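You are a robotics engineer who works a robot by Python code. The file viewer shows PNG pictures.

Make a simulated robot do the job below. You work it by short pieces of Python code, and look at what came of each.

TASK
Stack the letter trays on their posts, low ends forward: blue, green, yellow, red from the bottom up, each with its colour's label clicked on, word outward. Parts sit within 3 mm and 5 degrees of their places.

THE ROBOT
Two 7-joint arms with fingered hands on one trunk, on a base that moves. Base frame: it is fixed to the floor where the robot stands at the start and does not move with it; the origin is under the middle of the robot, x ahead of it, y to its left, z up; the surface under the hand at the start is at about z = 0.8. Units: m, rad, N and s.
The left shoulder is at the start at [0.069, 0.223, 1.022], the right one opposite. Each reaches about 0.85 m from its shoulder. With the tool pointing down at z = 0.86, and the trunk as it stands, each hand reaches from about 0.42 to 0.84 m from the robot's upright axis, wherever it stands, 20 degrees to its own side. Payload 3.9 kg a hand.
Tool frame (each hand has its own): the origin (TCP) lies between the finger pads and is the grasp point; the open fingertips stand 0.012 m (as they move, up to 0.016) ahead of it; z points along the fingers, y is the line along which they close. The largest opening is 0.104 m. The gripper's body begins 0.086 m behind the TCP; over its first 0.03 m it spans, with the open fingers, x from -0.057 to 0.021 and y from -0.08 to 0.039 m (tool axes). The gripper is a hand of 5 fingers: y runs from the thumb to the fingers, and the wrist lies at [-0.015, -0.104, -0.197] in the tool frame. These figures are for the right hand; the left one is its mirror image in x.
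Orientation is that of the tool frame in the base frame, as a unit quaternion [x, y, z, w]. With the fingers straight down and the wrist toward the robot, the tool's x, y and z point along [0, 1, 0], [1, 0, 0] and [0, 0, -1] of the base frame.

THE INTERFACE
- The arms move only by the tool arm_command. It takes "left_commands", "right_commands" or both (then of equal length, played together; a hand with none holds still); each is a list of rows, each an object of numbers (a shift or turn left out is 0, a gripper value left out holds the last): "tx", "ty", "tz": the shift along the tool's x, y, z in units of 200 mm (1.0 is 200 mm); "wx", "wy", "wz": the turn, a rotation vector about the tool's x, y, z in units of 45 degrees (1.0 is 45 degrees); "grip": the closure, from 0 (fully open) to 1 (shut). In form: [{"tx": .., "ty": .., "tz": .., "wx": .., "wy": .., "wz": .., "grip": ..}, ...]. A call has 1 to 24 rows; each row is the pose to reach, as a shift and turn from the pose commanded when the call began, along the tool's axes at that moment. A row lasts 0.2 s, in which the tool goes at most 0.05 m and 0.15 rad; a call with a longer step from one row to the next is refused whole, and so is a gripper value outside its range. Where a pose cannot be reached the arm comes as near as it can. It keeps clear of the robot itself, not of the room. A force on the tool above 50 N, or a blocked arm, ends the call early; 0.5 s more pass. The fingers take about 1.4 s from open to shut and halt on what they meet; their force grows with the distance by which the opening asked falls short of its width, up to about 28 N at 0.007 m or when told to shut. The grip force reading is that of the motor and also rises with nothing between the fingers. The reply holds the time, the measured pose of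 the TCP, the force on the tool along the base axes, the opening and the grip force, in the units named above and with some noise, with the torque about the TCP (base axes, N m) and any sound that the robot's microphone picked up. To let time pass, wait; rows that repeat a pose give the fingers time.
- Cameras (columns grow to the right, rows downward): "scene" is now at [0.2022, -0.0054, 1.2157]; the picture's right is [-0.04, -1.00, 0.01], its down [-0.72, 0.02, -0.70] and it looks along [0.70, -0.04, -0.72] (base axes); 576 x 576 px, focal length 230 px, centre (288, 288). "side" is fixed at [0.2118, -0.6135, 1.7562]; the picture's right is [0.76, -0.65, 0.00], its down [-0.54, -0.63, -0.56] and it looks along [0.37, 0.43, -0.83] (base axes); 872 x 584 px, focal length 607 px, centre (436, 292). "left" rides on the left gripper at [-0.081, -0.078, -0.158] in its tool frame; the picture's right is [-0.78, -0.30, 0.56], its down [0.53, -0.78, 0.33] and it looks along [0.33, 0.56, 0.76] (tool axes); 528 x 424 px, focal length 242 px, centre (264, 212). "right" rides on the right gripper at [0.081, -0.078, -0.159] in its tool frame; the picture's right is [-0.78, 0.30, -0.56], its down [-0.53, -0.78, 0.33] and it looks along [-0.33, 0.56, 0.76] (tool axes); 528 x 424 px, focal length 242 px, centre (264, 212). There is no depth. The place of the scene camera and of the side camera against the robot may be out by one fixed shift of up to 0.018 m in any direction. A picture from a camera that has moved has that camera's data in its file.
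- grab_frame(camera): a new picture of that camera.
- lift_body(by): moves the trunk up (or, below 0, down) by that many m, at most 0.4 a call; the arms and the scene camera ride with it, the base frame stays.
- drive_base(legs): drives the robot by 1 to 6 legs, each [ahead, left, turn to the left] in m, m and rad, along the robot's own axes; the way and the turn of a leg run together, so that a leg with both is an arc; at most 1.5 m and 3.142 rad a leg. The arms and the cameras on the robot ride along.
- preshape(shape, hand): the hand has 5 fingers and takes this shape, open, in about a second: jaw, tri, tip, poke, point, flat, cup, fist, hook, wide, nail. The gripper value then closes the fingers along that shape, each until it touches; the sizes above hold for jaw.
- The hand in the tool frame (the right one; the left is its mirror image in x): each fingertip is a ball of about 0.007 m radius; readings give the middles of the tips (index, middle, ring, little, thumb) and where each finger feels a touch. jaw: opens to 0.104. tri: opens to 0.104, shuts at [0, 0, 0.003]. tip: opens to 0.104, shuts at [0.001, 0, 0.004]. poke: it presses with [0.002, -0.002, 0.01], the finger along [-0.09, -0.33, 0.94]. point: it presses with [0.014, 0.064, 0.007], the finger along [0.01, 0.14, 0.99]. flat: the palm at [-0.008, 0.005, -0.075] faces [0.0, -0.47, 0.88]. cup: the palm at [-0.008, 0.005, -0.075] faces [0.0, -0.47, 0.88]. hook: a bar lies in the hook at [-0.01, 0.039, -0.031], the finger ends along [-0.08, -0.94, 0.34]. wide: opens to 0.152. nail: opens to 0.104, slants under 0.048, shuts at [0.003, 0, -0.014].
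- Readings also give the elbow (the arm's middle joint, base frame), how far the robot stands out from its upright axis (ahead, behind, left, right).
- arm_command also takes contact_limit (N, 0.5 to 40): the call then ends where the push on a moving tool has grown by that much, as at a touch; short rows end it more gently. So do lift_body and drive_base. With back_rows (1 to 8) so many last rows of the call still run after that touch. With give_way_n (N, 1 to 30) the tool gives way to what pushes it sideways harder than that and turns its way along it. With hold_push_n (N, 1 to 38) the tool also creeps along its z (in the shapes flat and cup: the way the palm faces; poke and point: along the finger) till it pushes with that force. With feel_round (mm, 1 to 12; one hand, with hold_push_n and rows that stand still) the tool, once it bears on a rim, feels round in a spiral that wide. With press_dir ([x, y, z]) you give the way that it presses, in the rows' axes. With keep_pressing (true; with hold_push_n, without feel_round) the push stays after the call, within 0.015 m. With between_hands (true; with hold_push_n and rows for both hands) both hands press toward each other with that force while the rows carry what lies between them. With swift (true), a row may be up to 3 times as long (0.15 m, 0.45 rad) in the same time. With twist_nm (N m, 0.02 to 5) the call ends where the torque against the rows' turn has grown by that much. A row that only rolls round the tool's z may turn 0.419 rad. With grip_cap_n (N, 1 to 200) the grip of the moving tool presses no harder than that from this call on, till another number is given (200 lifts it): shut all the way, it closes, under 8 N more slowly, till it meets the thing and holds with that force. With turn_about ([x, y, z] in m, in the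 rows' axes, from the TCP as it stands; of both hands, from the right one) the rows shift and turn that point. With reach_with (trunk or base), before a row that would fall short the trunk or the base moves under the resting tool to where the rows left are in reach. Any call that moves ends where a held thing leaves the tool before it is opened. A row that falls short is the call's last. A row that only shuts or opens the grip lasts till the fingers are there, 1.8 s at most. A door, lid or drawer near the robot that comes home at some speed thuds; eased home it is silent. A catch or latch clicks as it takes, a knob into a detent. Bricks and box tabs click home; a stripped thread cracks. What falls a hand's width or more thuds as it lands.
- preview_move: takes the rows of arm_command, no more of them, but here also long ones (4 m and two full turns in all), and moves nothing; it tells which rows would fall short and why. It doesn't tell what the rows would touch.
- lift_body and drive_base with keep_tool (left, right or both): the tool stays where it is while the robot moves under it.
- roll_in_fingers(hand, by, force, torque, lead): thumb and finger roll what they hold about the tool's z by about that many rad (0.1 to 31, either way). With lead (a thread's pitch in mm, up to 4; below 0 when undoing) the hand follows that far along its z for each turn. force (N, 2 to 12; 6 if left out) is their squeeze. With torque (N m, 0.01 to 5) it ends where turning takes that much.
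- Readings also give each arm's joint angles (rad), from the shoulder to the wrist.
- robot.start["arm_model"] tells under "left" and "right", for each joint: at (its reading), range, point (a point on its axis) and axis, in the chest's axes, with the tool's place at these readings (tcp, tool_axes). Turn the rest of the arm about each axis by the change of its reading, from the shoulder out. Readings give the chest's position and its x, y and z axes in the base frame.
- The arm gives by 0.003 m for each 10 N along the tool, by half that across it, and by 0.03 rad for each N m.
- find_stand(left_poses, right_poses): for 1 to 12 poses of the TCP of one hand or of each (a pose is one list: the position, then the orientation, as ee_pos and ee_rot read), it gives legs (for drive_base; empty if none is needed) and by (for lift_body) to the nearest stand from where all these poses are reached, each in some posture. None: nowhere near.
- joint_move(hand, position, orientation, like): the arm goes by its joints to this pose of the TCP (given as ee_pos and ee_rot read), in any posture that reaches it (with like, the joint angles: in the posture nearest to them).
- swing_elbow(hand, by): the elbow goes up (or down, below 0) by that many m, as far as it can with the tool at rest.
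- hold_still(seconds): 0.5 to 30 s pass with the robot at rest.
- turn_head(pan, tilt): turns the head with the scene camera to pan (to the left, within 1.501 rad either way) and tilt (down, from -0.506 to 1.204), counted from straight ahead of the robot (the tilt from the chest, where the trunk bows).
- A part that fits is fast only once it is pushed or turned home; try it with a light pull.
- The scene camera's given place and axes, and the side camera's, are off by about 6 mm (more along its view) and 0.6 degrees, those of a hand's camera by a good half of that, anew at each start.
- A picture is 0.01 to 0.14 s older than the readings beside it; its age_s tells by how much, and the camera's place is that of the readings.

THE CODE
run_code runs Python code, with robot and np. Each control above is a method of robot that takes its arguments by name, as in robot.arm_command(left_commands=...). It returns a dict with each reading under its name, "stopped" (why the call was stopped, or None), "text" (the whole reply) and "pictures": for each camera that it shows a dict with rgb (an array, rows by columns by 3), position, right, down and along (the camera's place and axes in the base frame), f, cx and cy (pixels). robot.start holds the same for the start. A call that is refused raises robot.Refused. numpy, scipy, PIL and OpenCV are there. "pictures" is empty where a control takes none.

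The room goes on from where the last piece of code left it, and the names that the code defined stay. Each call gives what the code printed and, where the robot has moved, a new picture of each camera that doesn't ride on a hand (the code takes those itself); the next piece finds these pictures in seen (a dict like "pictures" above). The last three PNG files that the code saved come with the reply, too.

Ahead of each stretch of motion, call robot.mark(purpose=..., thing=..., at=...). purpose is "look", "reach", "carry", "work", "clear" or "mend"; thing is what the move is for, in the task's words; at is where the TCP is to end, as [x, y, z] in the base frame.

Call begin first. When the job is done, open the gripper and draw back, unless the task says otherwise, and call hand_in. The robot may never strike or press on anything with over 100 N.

Request:
begin()

```text
The code runs in /workdir/runs/start0.
clock: 0.0
left_ee_pos: [0.5763, 0.1783, 1.0721]
left_ee_rot: [0.707, 0.707, 0.0, -0.001]
left_wrist_force: [-0.2, 0.3, 0.0]
left_wrist_torque: [0.02, 0.03, -0.03]
left_width: 0.1034
left_gripper_force: 0.0
left_shape: jaw
left_fingertips: [[-0.0059, 0.0577, 0.0032], [0.011, 0.0588, 0.0045], [0.0278, 0.0588, -0.0003], [0.0433, 0.0569, -0.0191], [0.0, -0.0588, 0.0024]]
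left_joint angles: [1.799, 0.483, -0.726, 1.571, 0.962, -2.012, 0.709]
left_elbow: [0.3667, 0.3627, 1.0437]
right_ee_pos: [0.4193, -0.2735, 1.051]
right_ee_rot: [0.707, 0.707, -0.001, 0.0]
right_wrist_force: [-0.3, 0.0, -0.5]
right_wrist_torque: [-0.01, 0.04, 0.04]
right_width: 0.1034
right_gripper_force: 0.0
right_shape: jaw
right_fingertips: [[0.0059, 0.0575, 0.0032], [-0.0107, 0.0587, 0.0041], [-0.0284, 0.0588, 0.0003], [-0.0435, 0.0566, -0.0188], [-0.0003, -0.0589, 0.002]]
right_joint angles: [0.201, 2.176, 0.557, 2.129, 1.894, -1.175, 0.845]
right_elbow: [0.0857, -0.4876, 1.215]
trunk travel left (down, up): [-0.15, 0.241]
robot x, y, heading: [0.0013, 0.0025, 0.002]
stands out: [0.653, 0.432, 0.443, 0.567]
chest position: [0.0319, -0.0007, 1.0293]
chest axes: [[0.9782, 0.0001, -0.2075], [0.0, 1.0, 0.0006], [0.2075, -0.0006, 0.9782]]
head pan, tilt: [-0.044, 0.59]
at 0 s; pictures: scene, side
```

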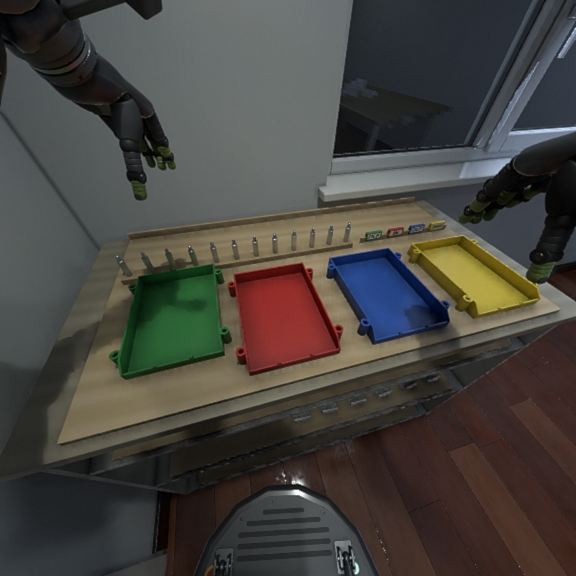

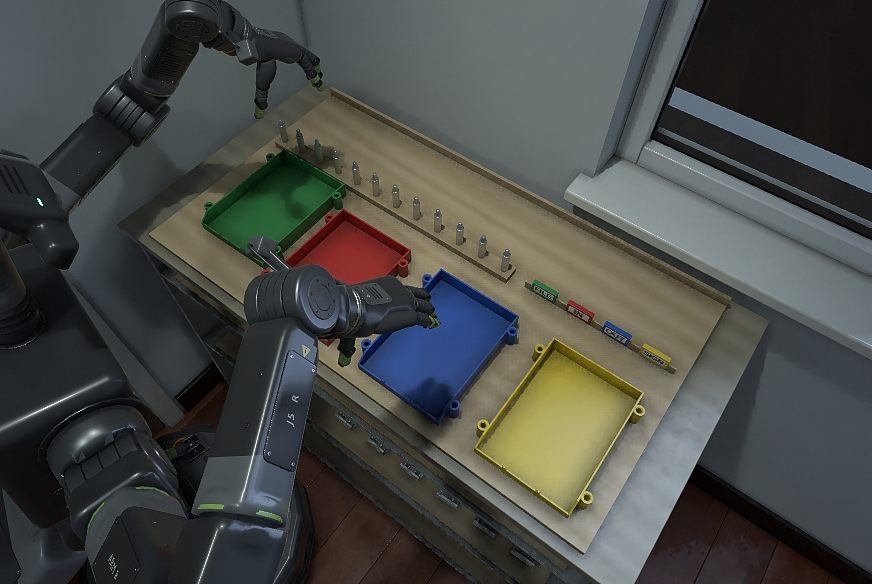

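```python
import numpy as np, cv2, os
from PIL import Image
print(os.getcwd())
print(robot.start.keys())
for k,v in robot.start.items():
    if k not in ('pictures','text'): print(k, v)
P=robot.start['pictures']
for k in P:
    print(k,{a:b for a,b in P[k].items() if a!='rgb'})
def crop(p,x0,y0,x1,y1,s,name):
    im=Image.fromarray(np.asarray(p['rgb']).astype(np.uint8)).crop((x0,y0,x1,y1)).resize((int((x1-x0)*s),int((y1-y0)*s)),Image.BICUBIC)
    im.save(name)
crop(P['side'],420,240,720,540,4,'a.png')
crop(P['scene'],90,180,560,400,3,'b.png')
crop(P['side'],190,100,540,330,4,'c.png')
```

```text
/workdir/runs/start0
dict_keys(['stopped', 'text', 'clock', 'left_ee_pos', 'left_ee_rot', 'left_wrist_force', 'left_wrist_torque', 'left_width', 'left_gripper_force', 'left_shape', 'left_fingertips', 'left_joint angles', 'left_elbow', 'right_ee_pos', 'right_ee_rot', 'right_wrist_force', 'right_wrist_torque', 'right_width', 'right_gripper_force', 'right_shape', 'right_fingertips', 'right_joint angles', 'right_elbow', 'trunk travel left (down, up)', 'robot x, y, heading', 'stands out', 'chest position', 'chest axes', 'head pan, tilt', 'pictures', 'arm_model'])
stopped None
clock 0.0
left_ee_pos [0.5763, 0.1783, 1.0721]
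left_ee_rot [0.707, 0.707, 0.0, -0.001]
left_wrist_force [-0.2, 0.3, 0.0]
left_wrist_torque [0.02, 0.03, -0.03]
left_width 0.1034
left_gripper_force 0.0
left_shape jaw
left_fingertips [[-0.0059, 0.0577, 0.0032], [0.011, 0.0588, 0.0045], [0.0278, 0.0588, -0.0003], [0.0433, 0.0569, -0.0191], [0.0, -0.0588, 0.0024]]
left_joint angles [1.799, 0.483, -0.726, 1.571, 0.962, -2.012, 0.709]
left_elbow [0.3667, 0.3627, 1.0437]
right_ee_pos [0.4193, -0.2735, 1.051]
right_ee_rot [0.707, 0.707, -0.001, 0.0]
right_wrist_force [-0.3, 0.0, -0.5]
right_wrist_torque [-0.01, 0.04, 0.04]
right_width 0.1034
right_gripper_force 0.0
right_shape jaw
right_fingertips [[0.0059, 0.0575, 0.0032], [-0.0107, 0.0587, 0.0041], [-0.0284, 0.0588, 0.0003], [-0.0435, 0.0566, -0.0188], [-0.0003, -0.0589, 0.002]]
right_joint angles [0.201, 2.176, 0.557, 2.129, 1.894, -1.175, 0.845]
right_elbow [0.0857, -0.4876, 1.215]
trunk travel left (down, up) [-0.15, 0.241]
robot x, y, heading [0.0013, 0.0025, 0.002]
stands out [0.653, 0.432, 0.443, 0.567]
chest position [0.0319, -0.0007, 1.0293]
chest axes [[0.9782, 0.0001, -0.2075], [0.0, 1.0, 0.0006], [0.2075, -0.0006, 0.9782]]
head pan, tilt [-0.044, 0.59]
arm_model {'left': {'at': [1.79961, 0.48311, -0.72553, 1.57115, 0.96133, -2.01184, 0.70791], 'range': [[-1.15192, 2.96706], [-0.40143, 2.56563], [-2.56563, 2.56563], [0.03491, 2.51327], [-2.86234, 2.86234], [-2.00713, 2.00713], [-3.00197, 3.00197]], 'point': [[0.0381, 0.1542, 0.0003], [0.0381, 0.2237, 0.0002], [0.1229, 0.2694, 0.0201], [0.3232, 0.3641, 0.0824], [0.3529, 0.3166, 0.1638], [0.3793, 0.1958, 0.3281], [0.4208, 0.1958, 0.292]], 'axis': [[-0.0001, -1.0, 0.0006], [-0.2286, 0.0006, 0.9735], [-0.8622, -0.4645, -0.2021], [0.4899, -0.6629, -0.5662], [-0.1287, 0.5873, -0.7991], [-0.4265, -0.7602, -0.4901], [-0.7547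, 0.0005, 0.6561]], 'slides': [False, False, False, False, False, False, False], 'tcp': [0.5225, 0.1807, 0.1569], 'tool_axes': [[-0.0001, 1.0, -0.0008], [0.9782, 0.0002, 0.2079], [0.2079, -0.0008, -0.9782]]}, 'right': {'at': [0.20054, 2.17712, 0.55641, 2.12948, 1.89421, -1.1753, 0.84526], 'range': [[-1.15192, 2.96706], [-0.40143, 2.56563], [-2.56563, 2.56563], [0.03491, 2.51327], [-2.86234, 2.86234], [-2.00713, 2.00713], [-3.00197, 3.00197]], 'point': [[0.0381, -0.1529, 0.0004], [0.0381, -0.2224, 0.0005], [0.0268, -0.3031, 0.0554], [0.0154, -0.4854, 0.1955], [0.0884, -0.4293, 0.2315], [0.2307, -0.2873, 0.2744], [0.2722, -0.2873, 0.2383]], 'axis': [[-0.0001, -1.0, 0.0006], [-0.9796, 0.0, -0.2008], [-0.1146, -0.8213, 0.5588], [-0.6574, 0.4844, 0.5772], [0.6923, 0.6908, 0.2088], [0.4911, -0.663, 0.5651], [0.7546, -0.0003, -0.6562]], 'slides': [False, False, False, False, False, False, False], 'tcp': [0.3739, -0.2724, 0.1031], 'tool_axes': [[-0.0003, 1.0, -0.0007], [0.9782, 0.0004, 0.2078], [0.2078, -0.0007, -0.9782]]}}
scene {'position': array([ 0.2022, -0.0054,  1.2157]), 'right': array([-0.0419, -0.9991,  0.0083]), 'down': array([-0.7158,  0.0243, -0.6978]), 'along': array([ 0.697 , -0.0352, -0.7162]), 'f': 230.2, 'cx': 288.0, 'cy': 288.0, 'age_s': 0.087}
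right {'position': array([ 0.3423, -0.1919,  1.2113]), 'right': array([ 0.2972, -0.7764,  0.5558]), 'down': array([-0.7774, -0.5347, -0.3314]), 'along': array([ 0.5544, -0.3336, -0.7625]), 'f': 242.1, 'cx': 264.0, 'cy': 212.0, 'age_s': 0.08}
left {'position': array([0.4994, 0.097 , 1.2318]), 'right': array([-0.2969, -0.776 , -0.5565]), 'down': array([-0.7772,  0.535 , -0.3315]), 'along': array([ 0.5549,  0.3341, -0.7619]), 'f': 242.1, 'cx': 264.0, 'cy': 212.0, 'age_s': 0.087}
side {'position': array([ 0.2118, -0.6135,  1.7562]), 'right': array([ 0.7584, -0.6517,  0.    ]), 'down': array([-0.5397, -0.6281, -0.5605]), 'along': array([ 0.3653,  0.4251, -0.8281]), 'f': 607.3, 'cx': 436.0, 'cy': 292.0, 'age_s': 0.103}
at 0 s; pictures: a.png, b.png, c.png
```

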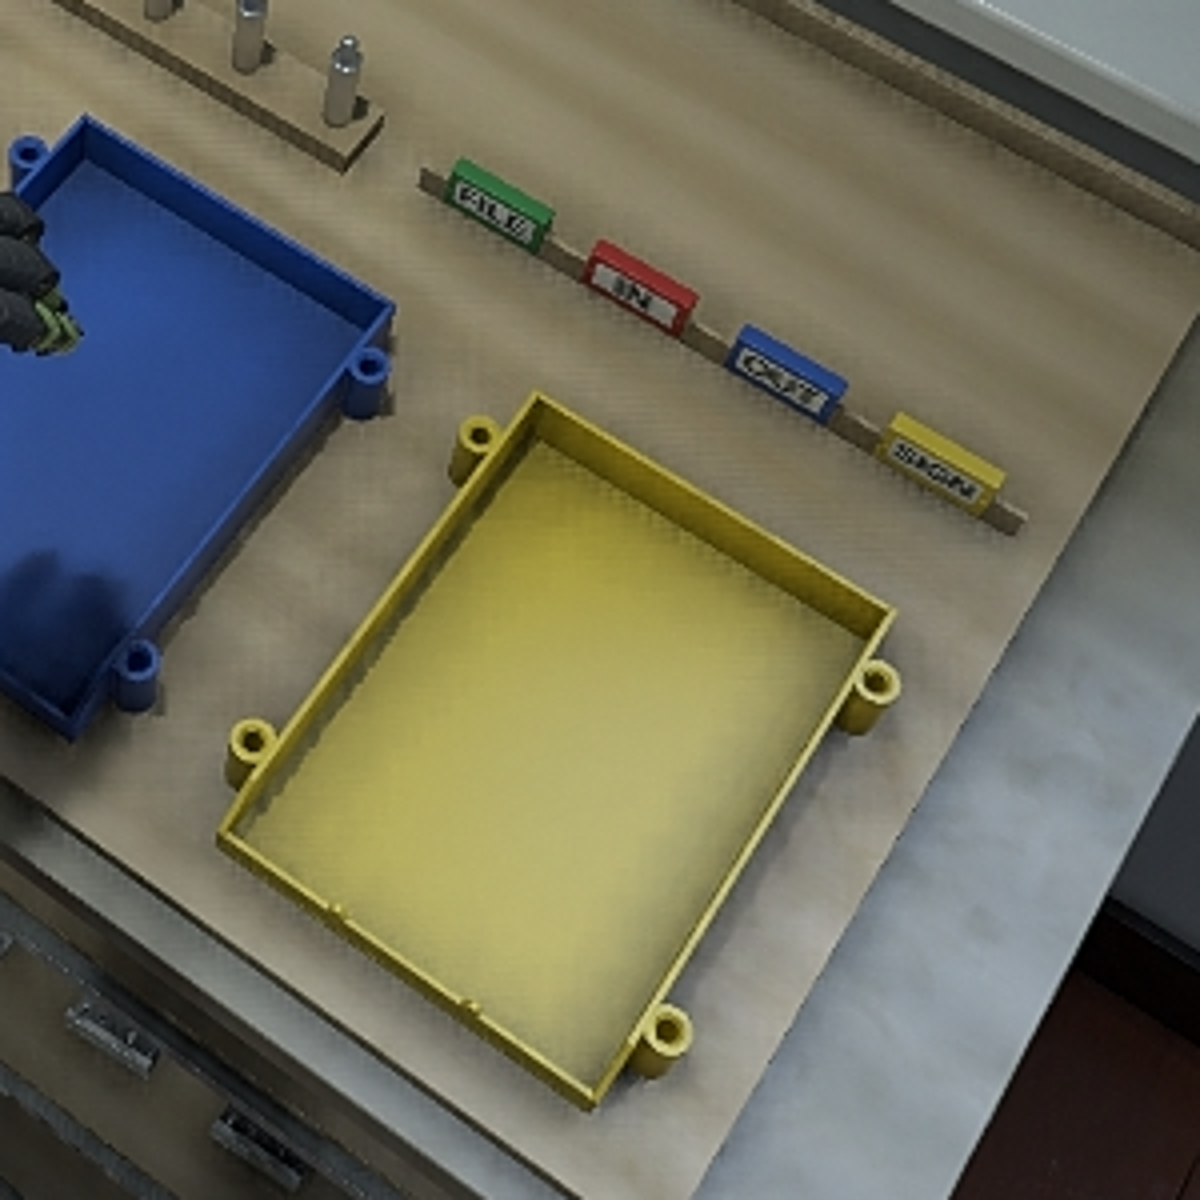

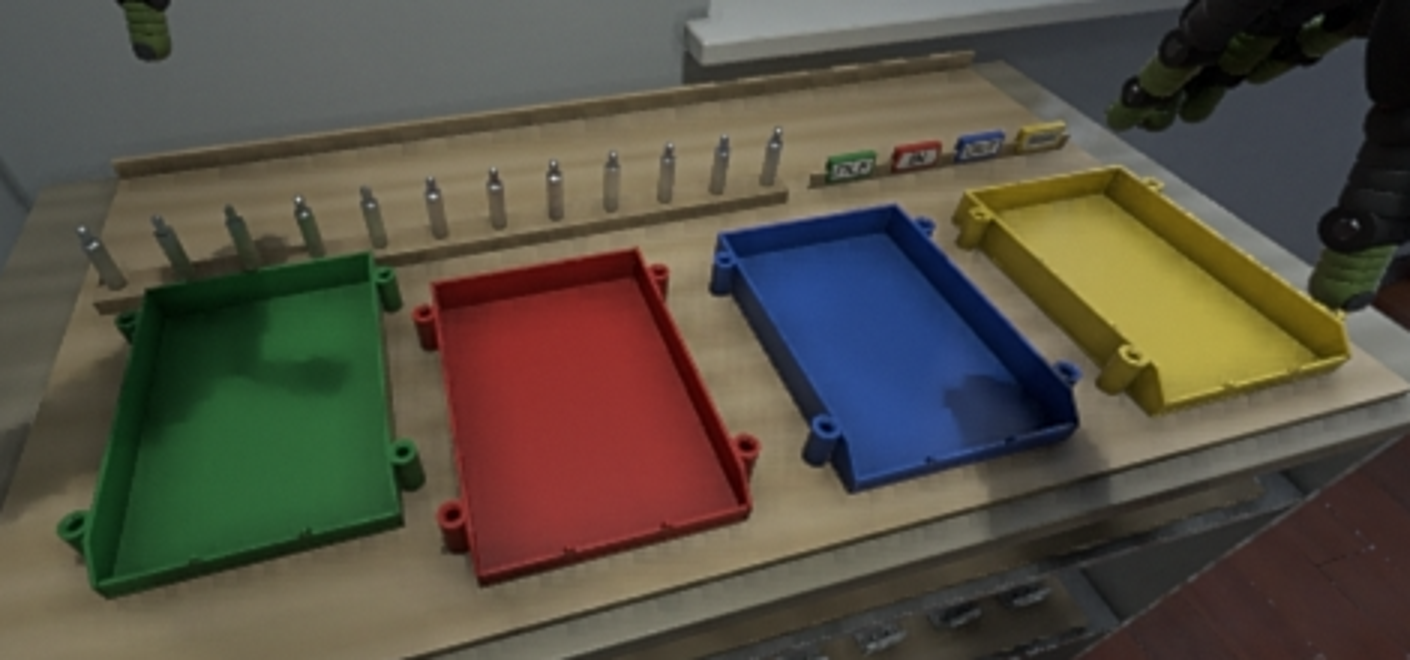

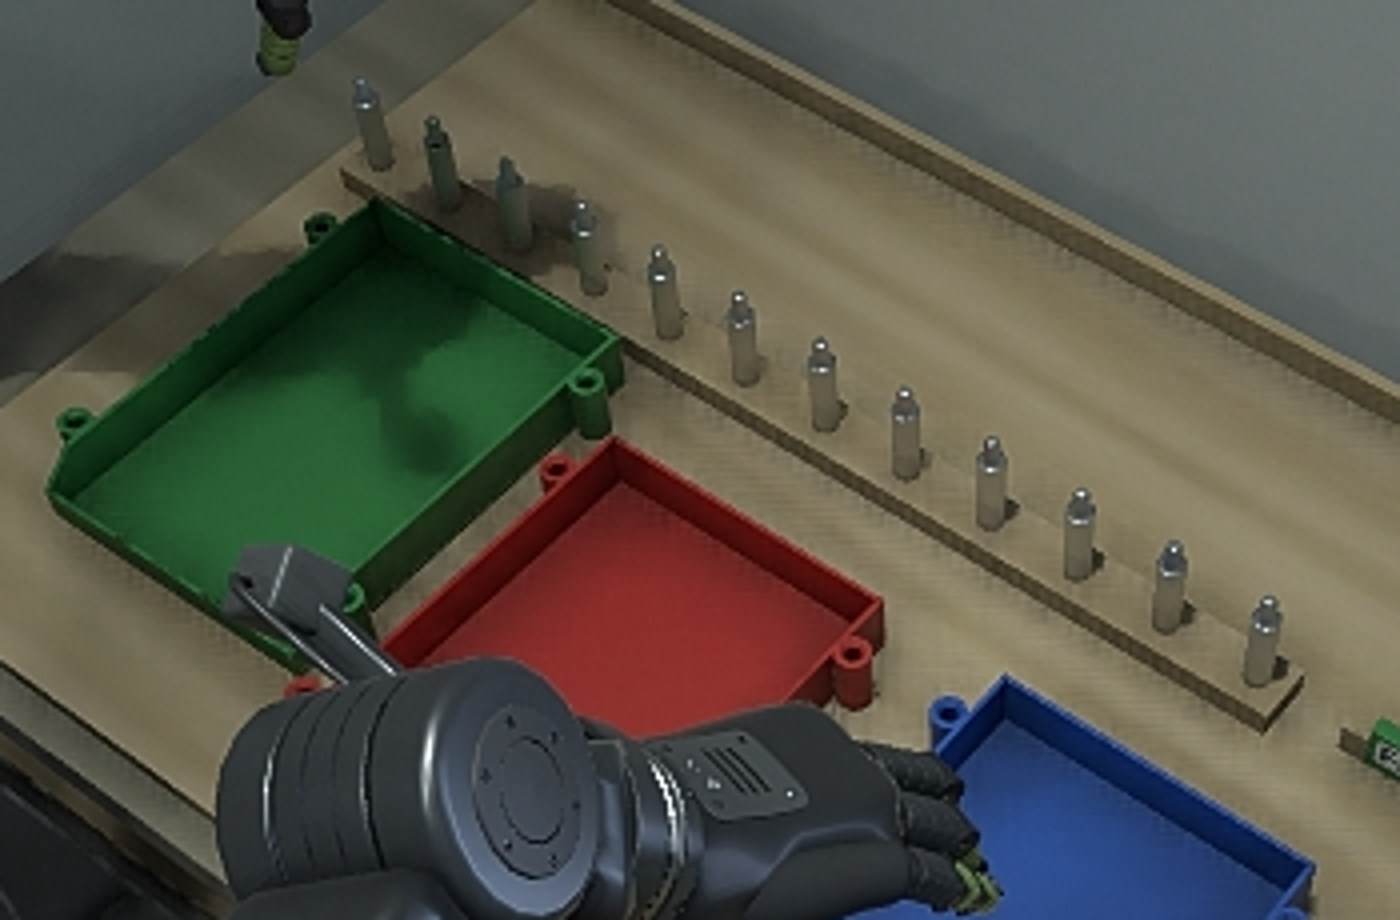

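```python
def save(p,name,s=2):
    a=np.asarray(p['rgb']).astype(np.uint8)
    Image.fromarray(a).resize((int(a.shape[1]*s),int(a.shape[0]*s)),Image.BICUBIC).save(name)
save(P['right'],'a.png',2.5); save(P['left'],'b.png',2.5)
r=robot.grab_frame(camera='side')
print(r.keys()); print(r['text'])
print([m for m in dir(robot) if not m.startswith('_')])
```

```text
dict_keys(['stopped', 'text', 'taken', 'pictures'])
taken
['Refused', 'start']
at 0 s; pictures: a.png, b.png
```

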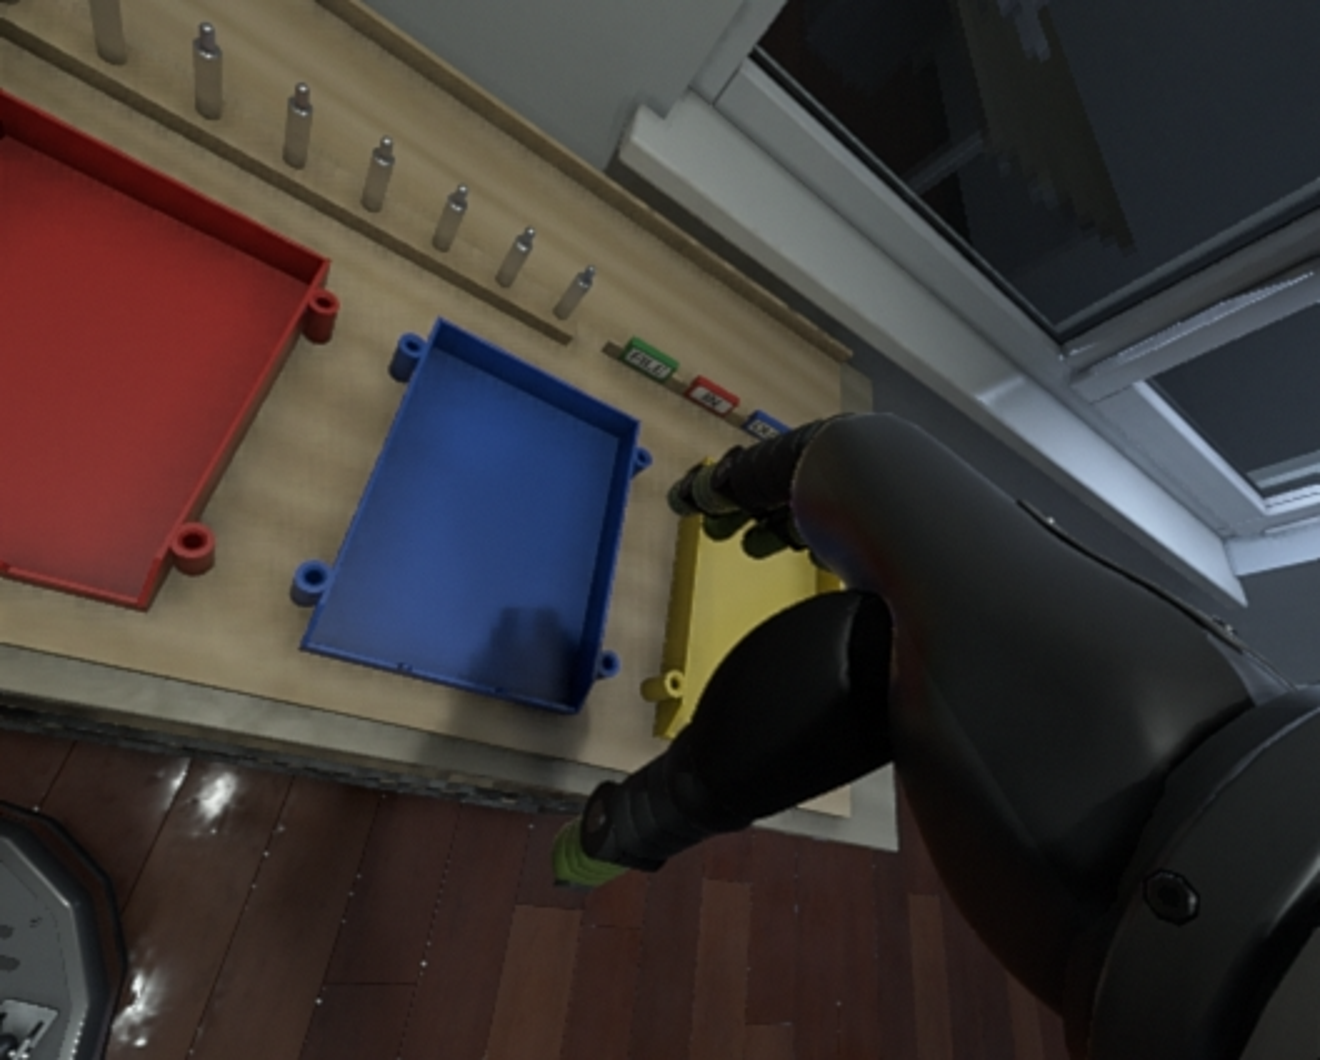

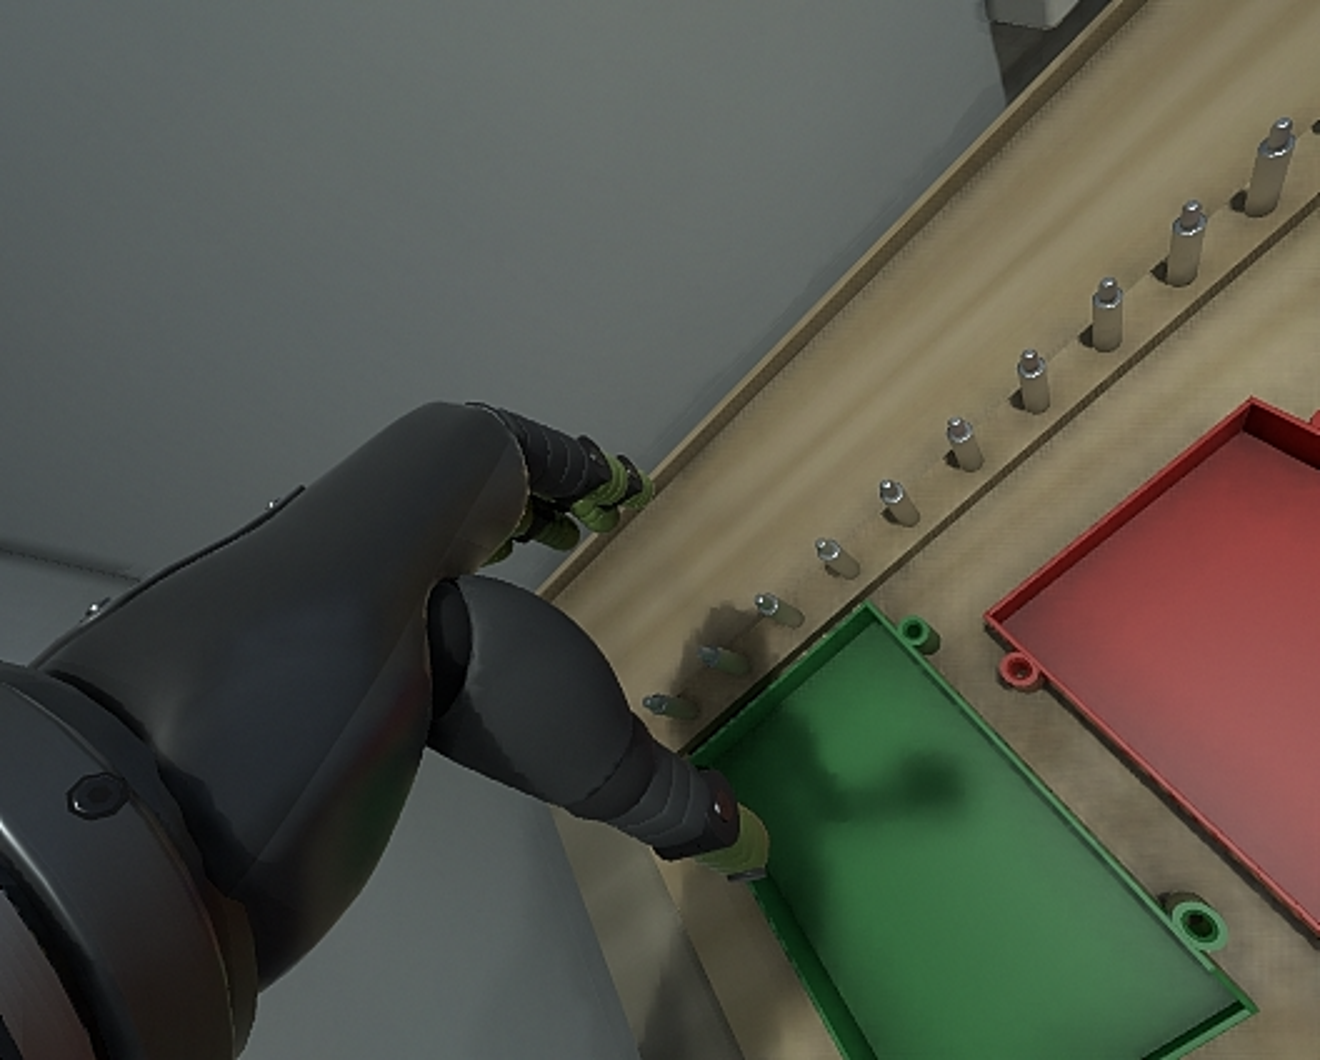

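```python
import time
def grab(cam,n=1):
    ims=[];
    for i in range(n):
        r=robot.grab_frame(camera=cam)
        p=r['pictures'][cam]
        ims.append(np.asarray(p['rgb']).astype(np.float32))
    q=dict(p); q['rgb']=np.mean(ims,0)
    for k in ('position','right','down','along'): q[k]=np.array(q[k],float)
    return q
t=time.time()
A0={c:grab(c,6) for c in ('scene','side','left','right')}
print(time.time()-t)
for c in A0: print(c,{a:b for a,b in A0[c].items() if a!='rgb'})
def crop(p,x0,y0,x1,y1,s,name,grid=0,gain=1.0,pts=None,segs=None):
    a=np.clip(np.asarray(p['rgb'],np.float32)*gain,0,255).astype(np.uint8)
    im=Image.fromarray(a).crop((x0,y0,x1,y1)).resize((int((x1-x0)*s),int((y1-y0)*s)),Image.BICUBIC)
    a=np.array(im)
    if grid:
        for x in range((x0//grid+1)*grid,x1,grid):
            X=int((x-x0)*s); cv2.line(a,(X,0),(X,10),(255,255,0),1); cv2.putText(a,str(x),(X-12,24),0,0.4,(255,255,0),1)
        for y in range((y0//grid+1)*grid,y1,grid):
            Y=int((y-y0)*s); cv2.line(a,(0,Y),(10,Y),(255,255,0),1); cv2.putText(a,str(y),(12,Y+4),0,0.4,(255,255,0),1)
    if segs is not None:
        for (u,v) in segs:
            cv2.line(a,(int((u[0]-x0)*s*16),int((u[1]-y0)*s*16)),(int((v[0]-x0)*s*16),int((v[1]-y0)*s*16)),(255,0,255),1,cv2.LINE_AA,4)
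    if pts is not None:
        for u in pts:
            cv2.circle(a,(int((u[0]-x0)*s*16),int((u[1]-y0)*s*16)),32,(0,255,255),-1,cv2.LINE_AA,4)
    if name: Image.fromarray(a).save(name)
    return a
crop(A0['side'],515,265,685,385,8,'a.png',10,1.3)
crop(A0['side'],465,420,615,530,8,'b.png',10,1.3)
crop(A0['left'],400,30,528,170,8,'c.png',10,1.3)
```

```text
12.339000940322876
scene {'position': array([ 0.2022, -0.0054,  1.2157]), 'right': array([-0.0419, -0.9991,  0.0083]), 'down': array([-0.7158,  0.0243, -0.6978]), 'along': array([ 0.697 , -0.0352, -0.7162]), 'f': 230.2, 'cx': 288.0, 'cy': 288.0, 'age_s': 0.087}
side {'position': array([ 0.2118, -0.6135,  1.7562]), 'right': array([ 0.7584, -0.6517,  0.    ]), 'down': array([-0.5397, -0.6281, -0.5605]), 'along': array([ 0.3653,  0.4251, -0.8281]), 'f': 607.3, 'cx': 436.0, 'cy': 292.0, 'age_s': 0.103}
left {'position': array([0.4994, 0.097 , 1.2318]), 'right': array([-0.2969, -0.776 , -0.5565]), 'down': array([-0.7772,  0.535 , -0.3315]), 'along': array([ 0.5549,  0.3341, -0.7619]), 'f': 242.1, 'cx': 264.0, 'cy': 212.0, 'age_s': 0.087}
right {'position': array([ 0.3423, -0.1919,  1.2113]), 'right': array([ 0.2972, -0.7764,  0.5558]), 'down': array([-0.7774, -0.5347, -0.3314]), 'along': array([ 0.5544, -0.3336, -0.7625]), 'f': 242.1, 'cx': 264.0, 'cy': 212.0, 'age_s': 0.08}
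at 0 s; pictures: a.png, b.png, c.png
```

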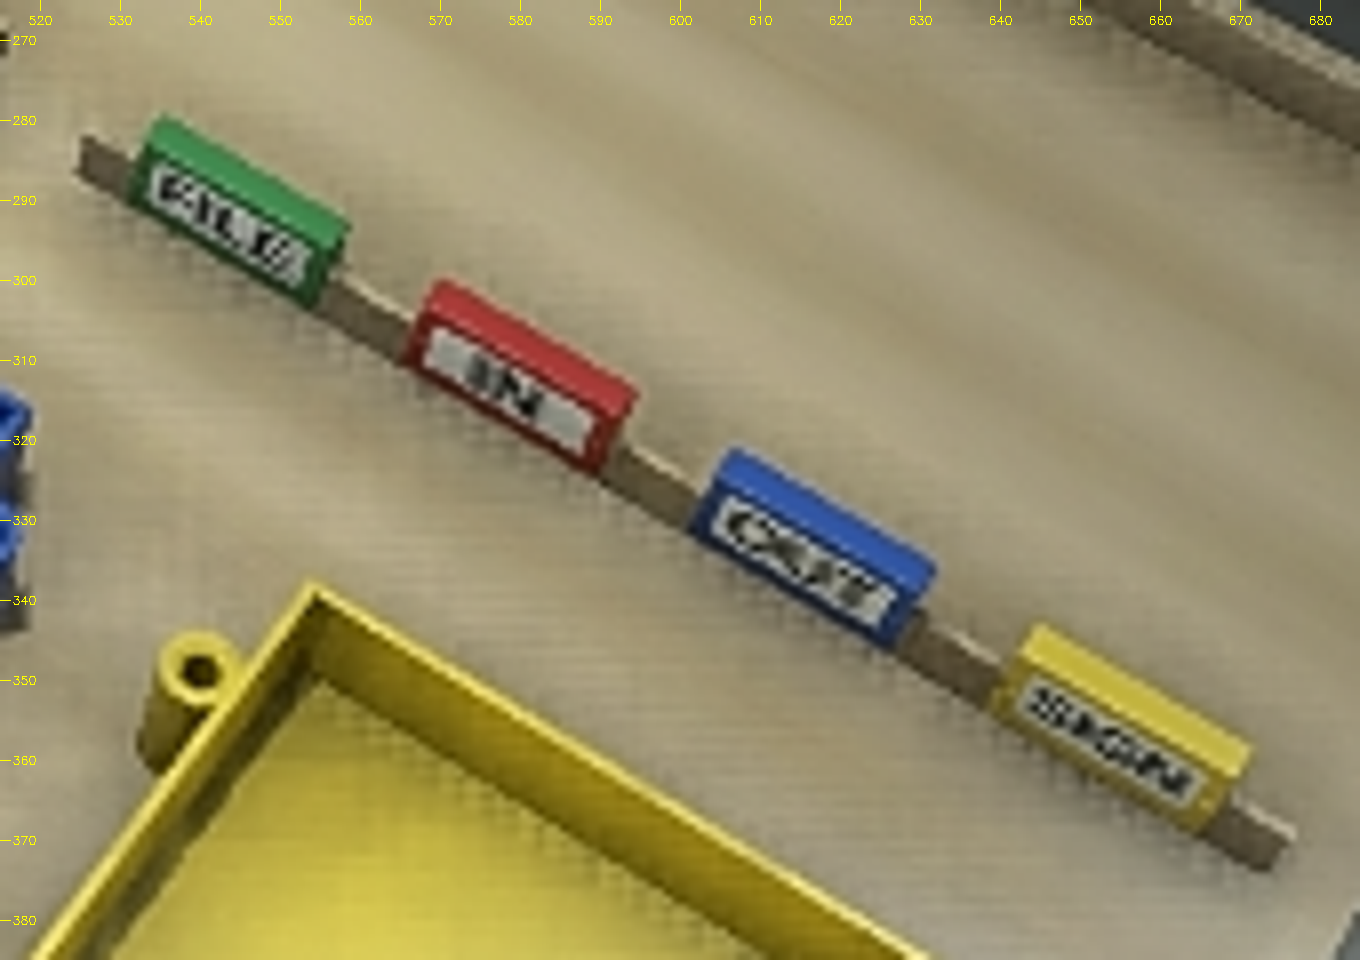

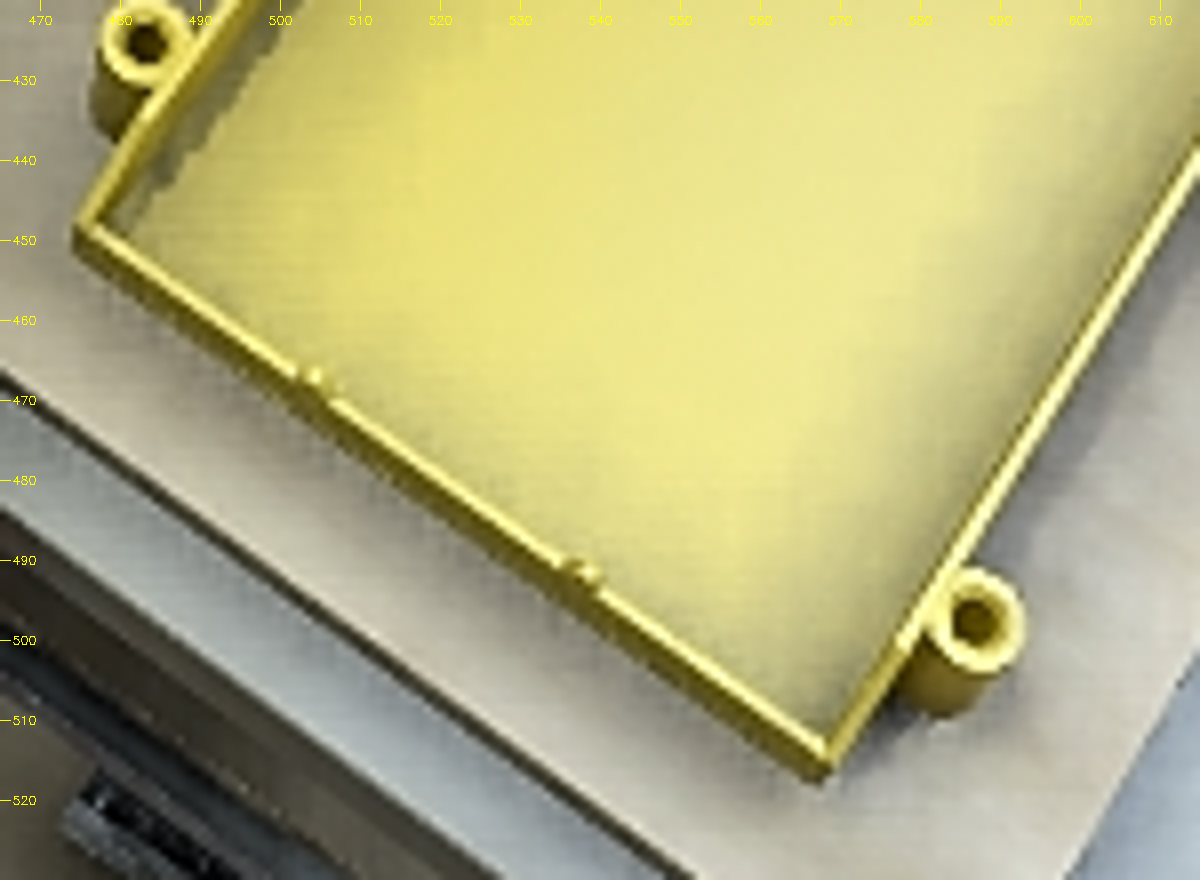

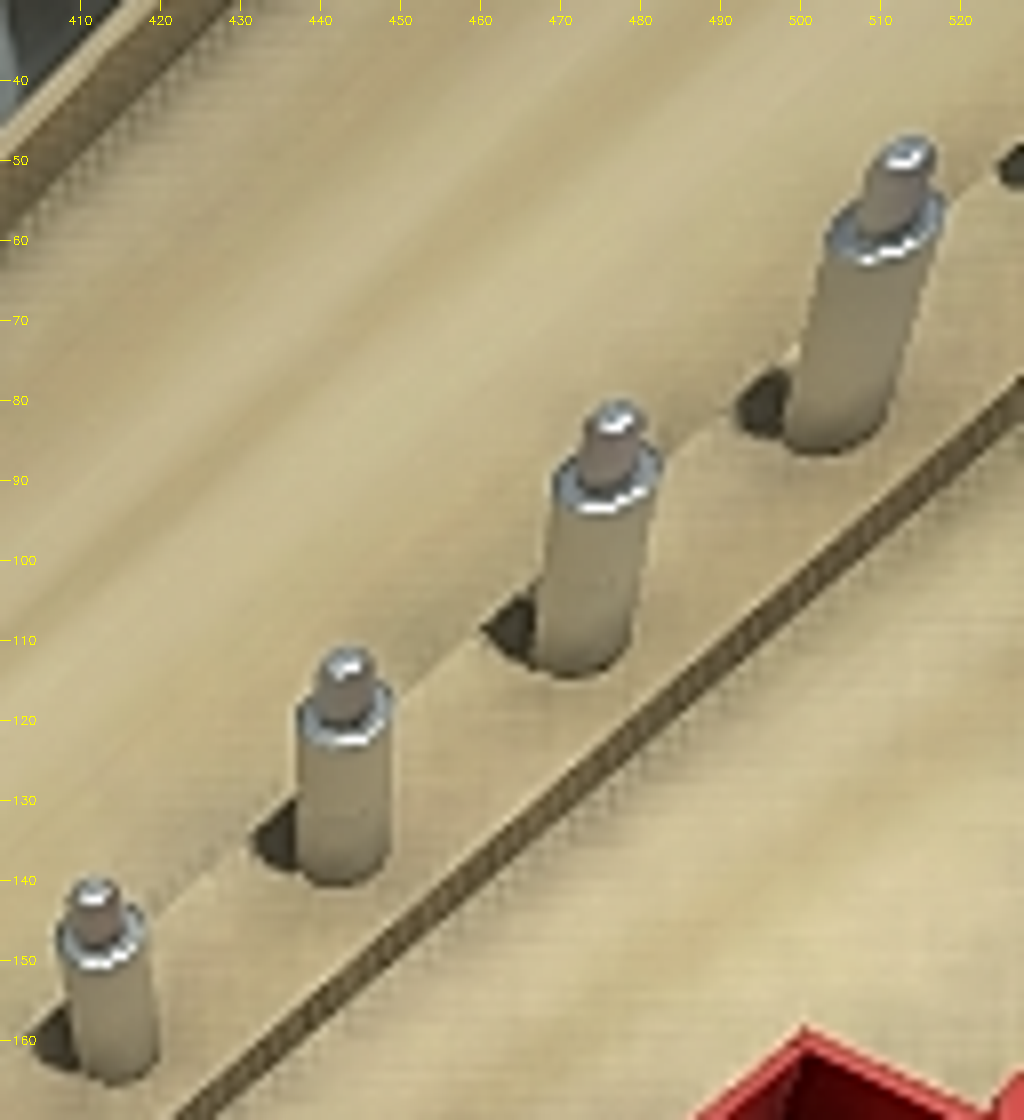

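```python
crop(A0['scene'],100,230,260,385,8,'a.png',10,1.4)
crop(A0['scene'],240,220,400,385,8,'b.png',10,1.4)
crop(A0['scene'],380,205,550,345,8,'c.png',10,1.4)
```

```text
at 0 s; pictures: a.png, b.png, c.png
```

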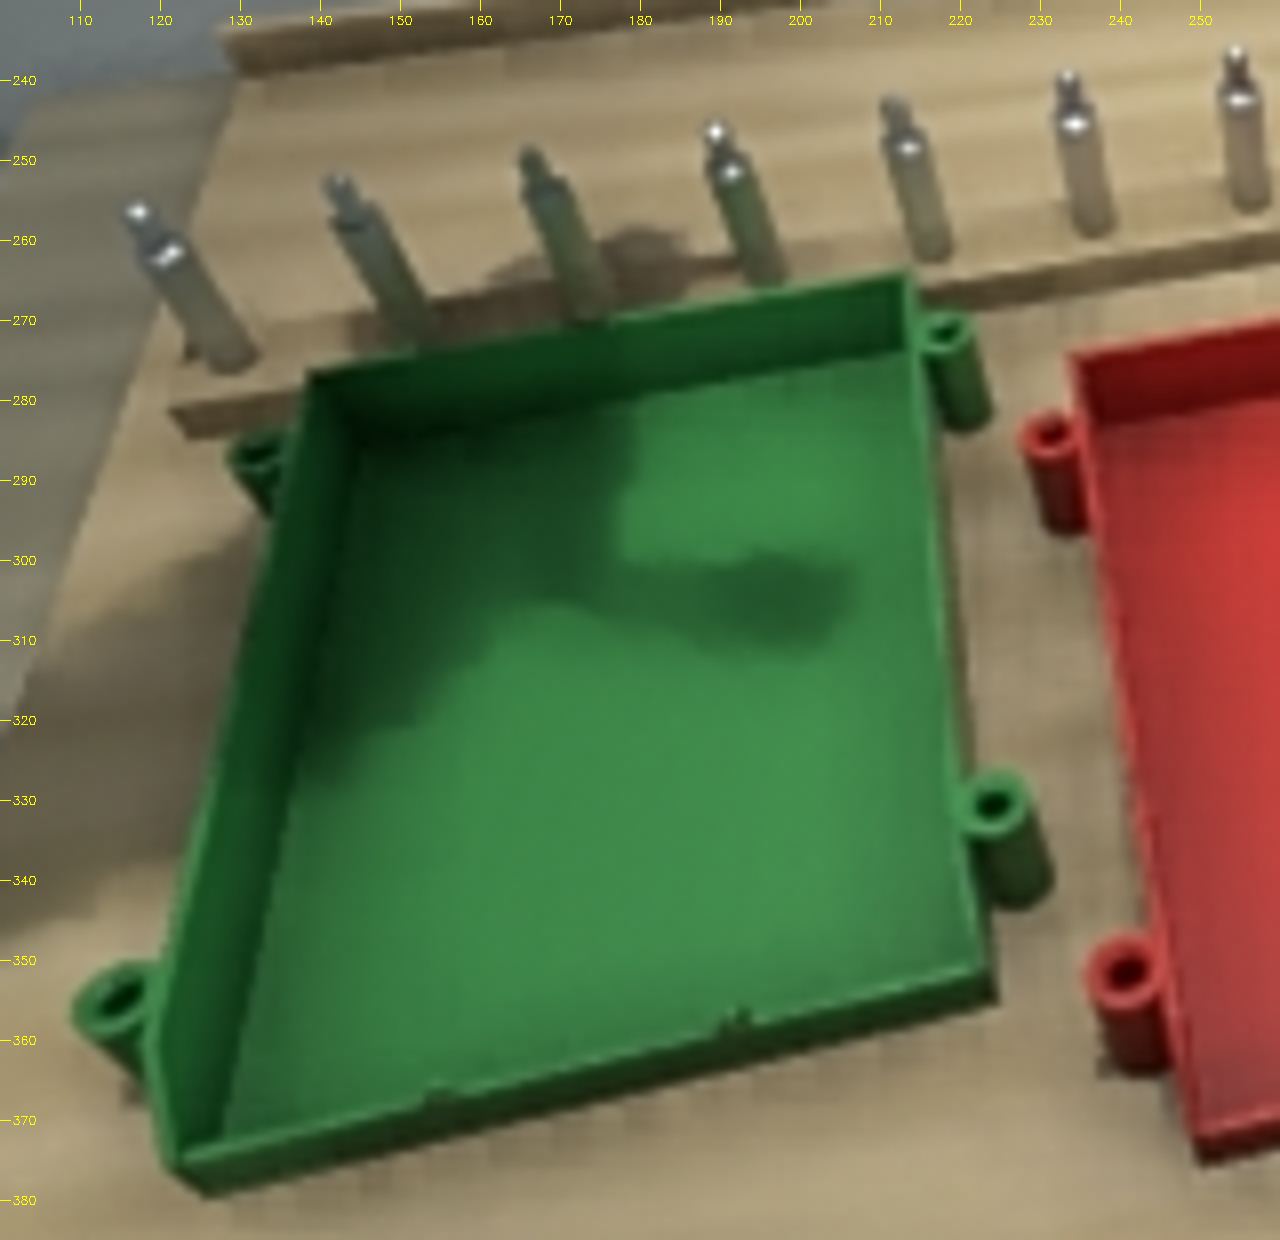

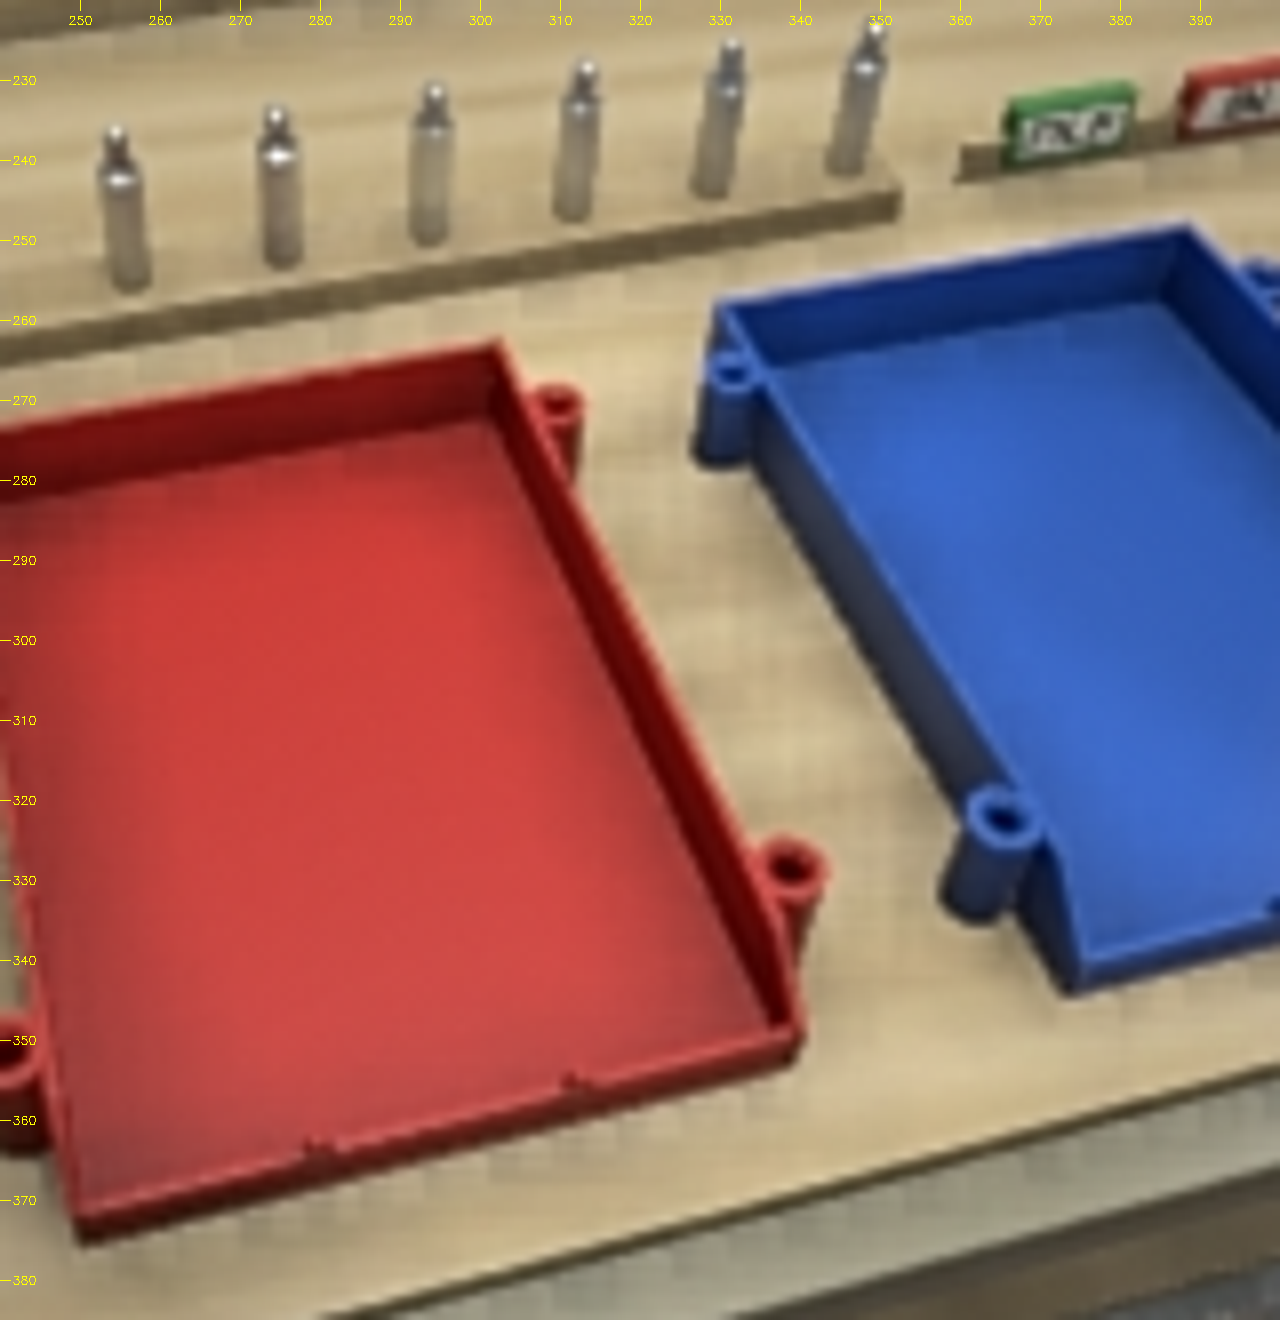

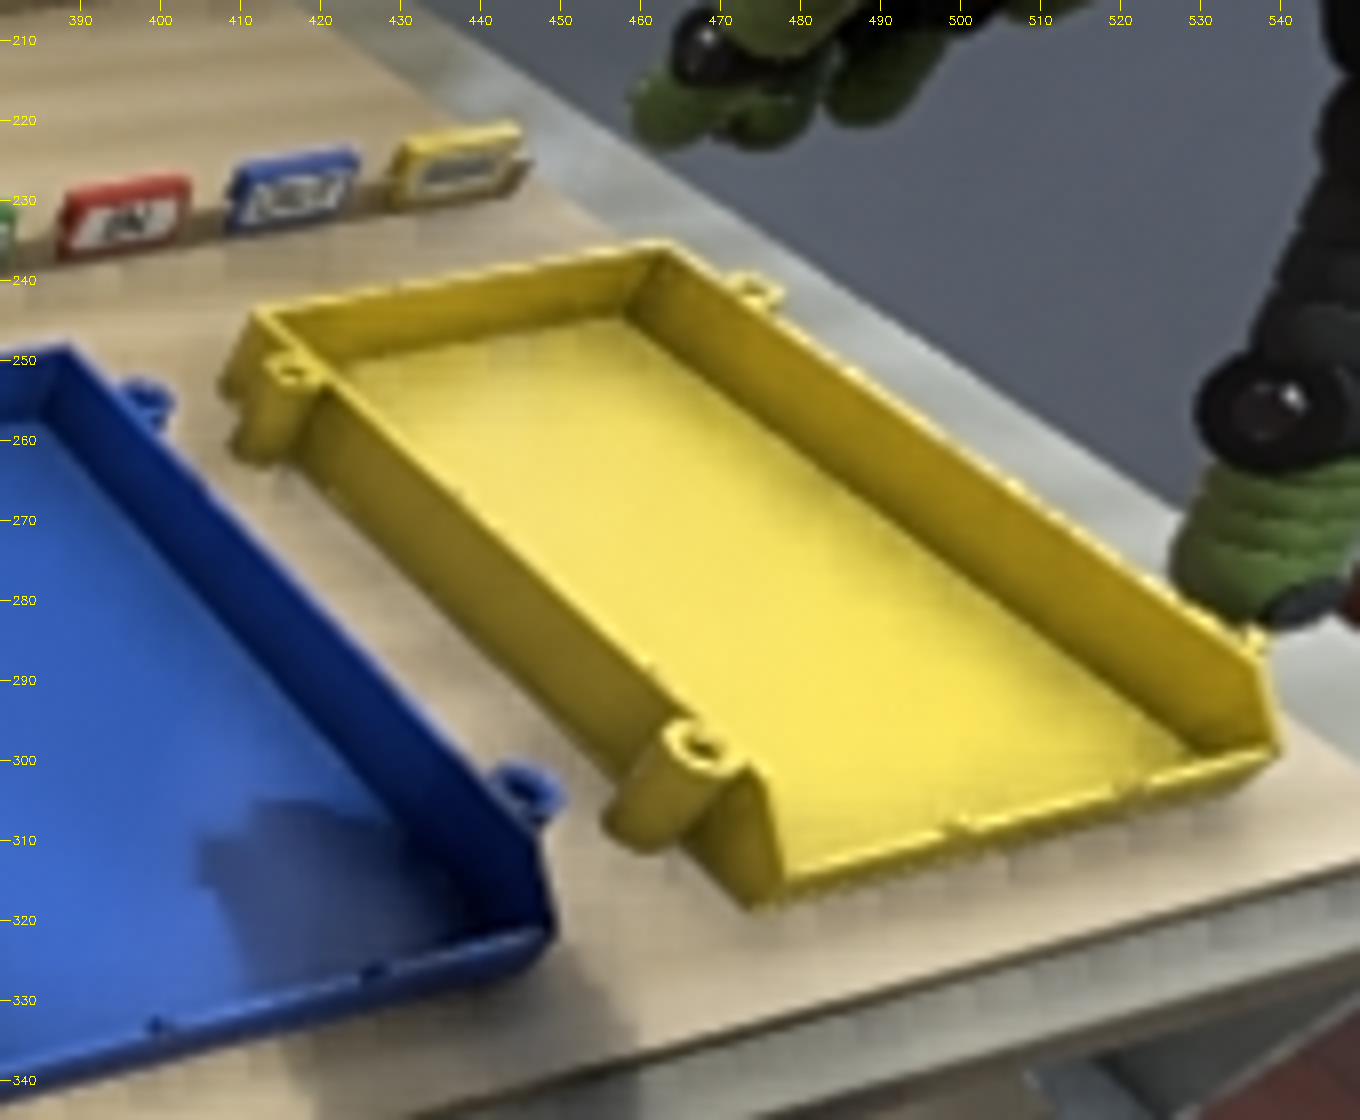

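```python
crop(A0['side'],195,112,365,252,8,'a.png',10,1.5)
crop(A0['side'],355,160,525,345,7,'b.png',10,1.4)
crop(A0['side'],350,320,660,440,4.5,'c.png',10,1.3)
```

```text
at 0 s; pictures: a.png, b.png, c.png
```

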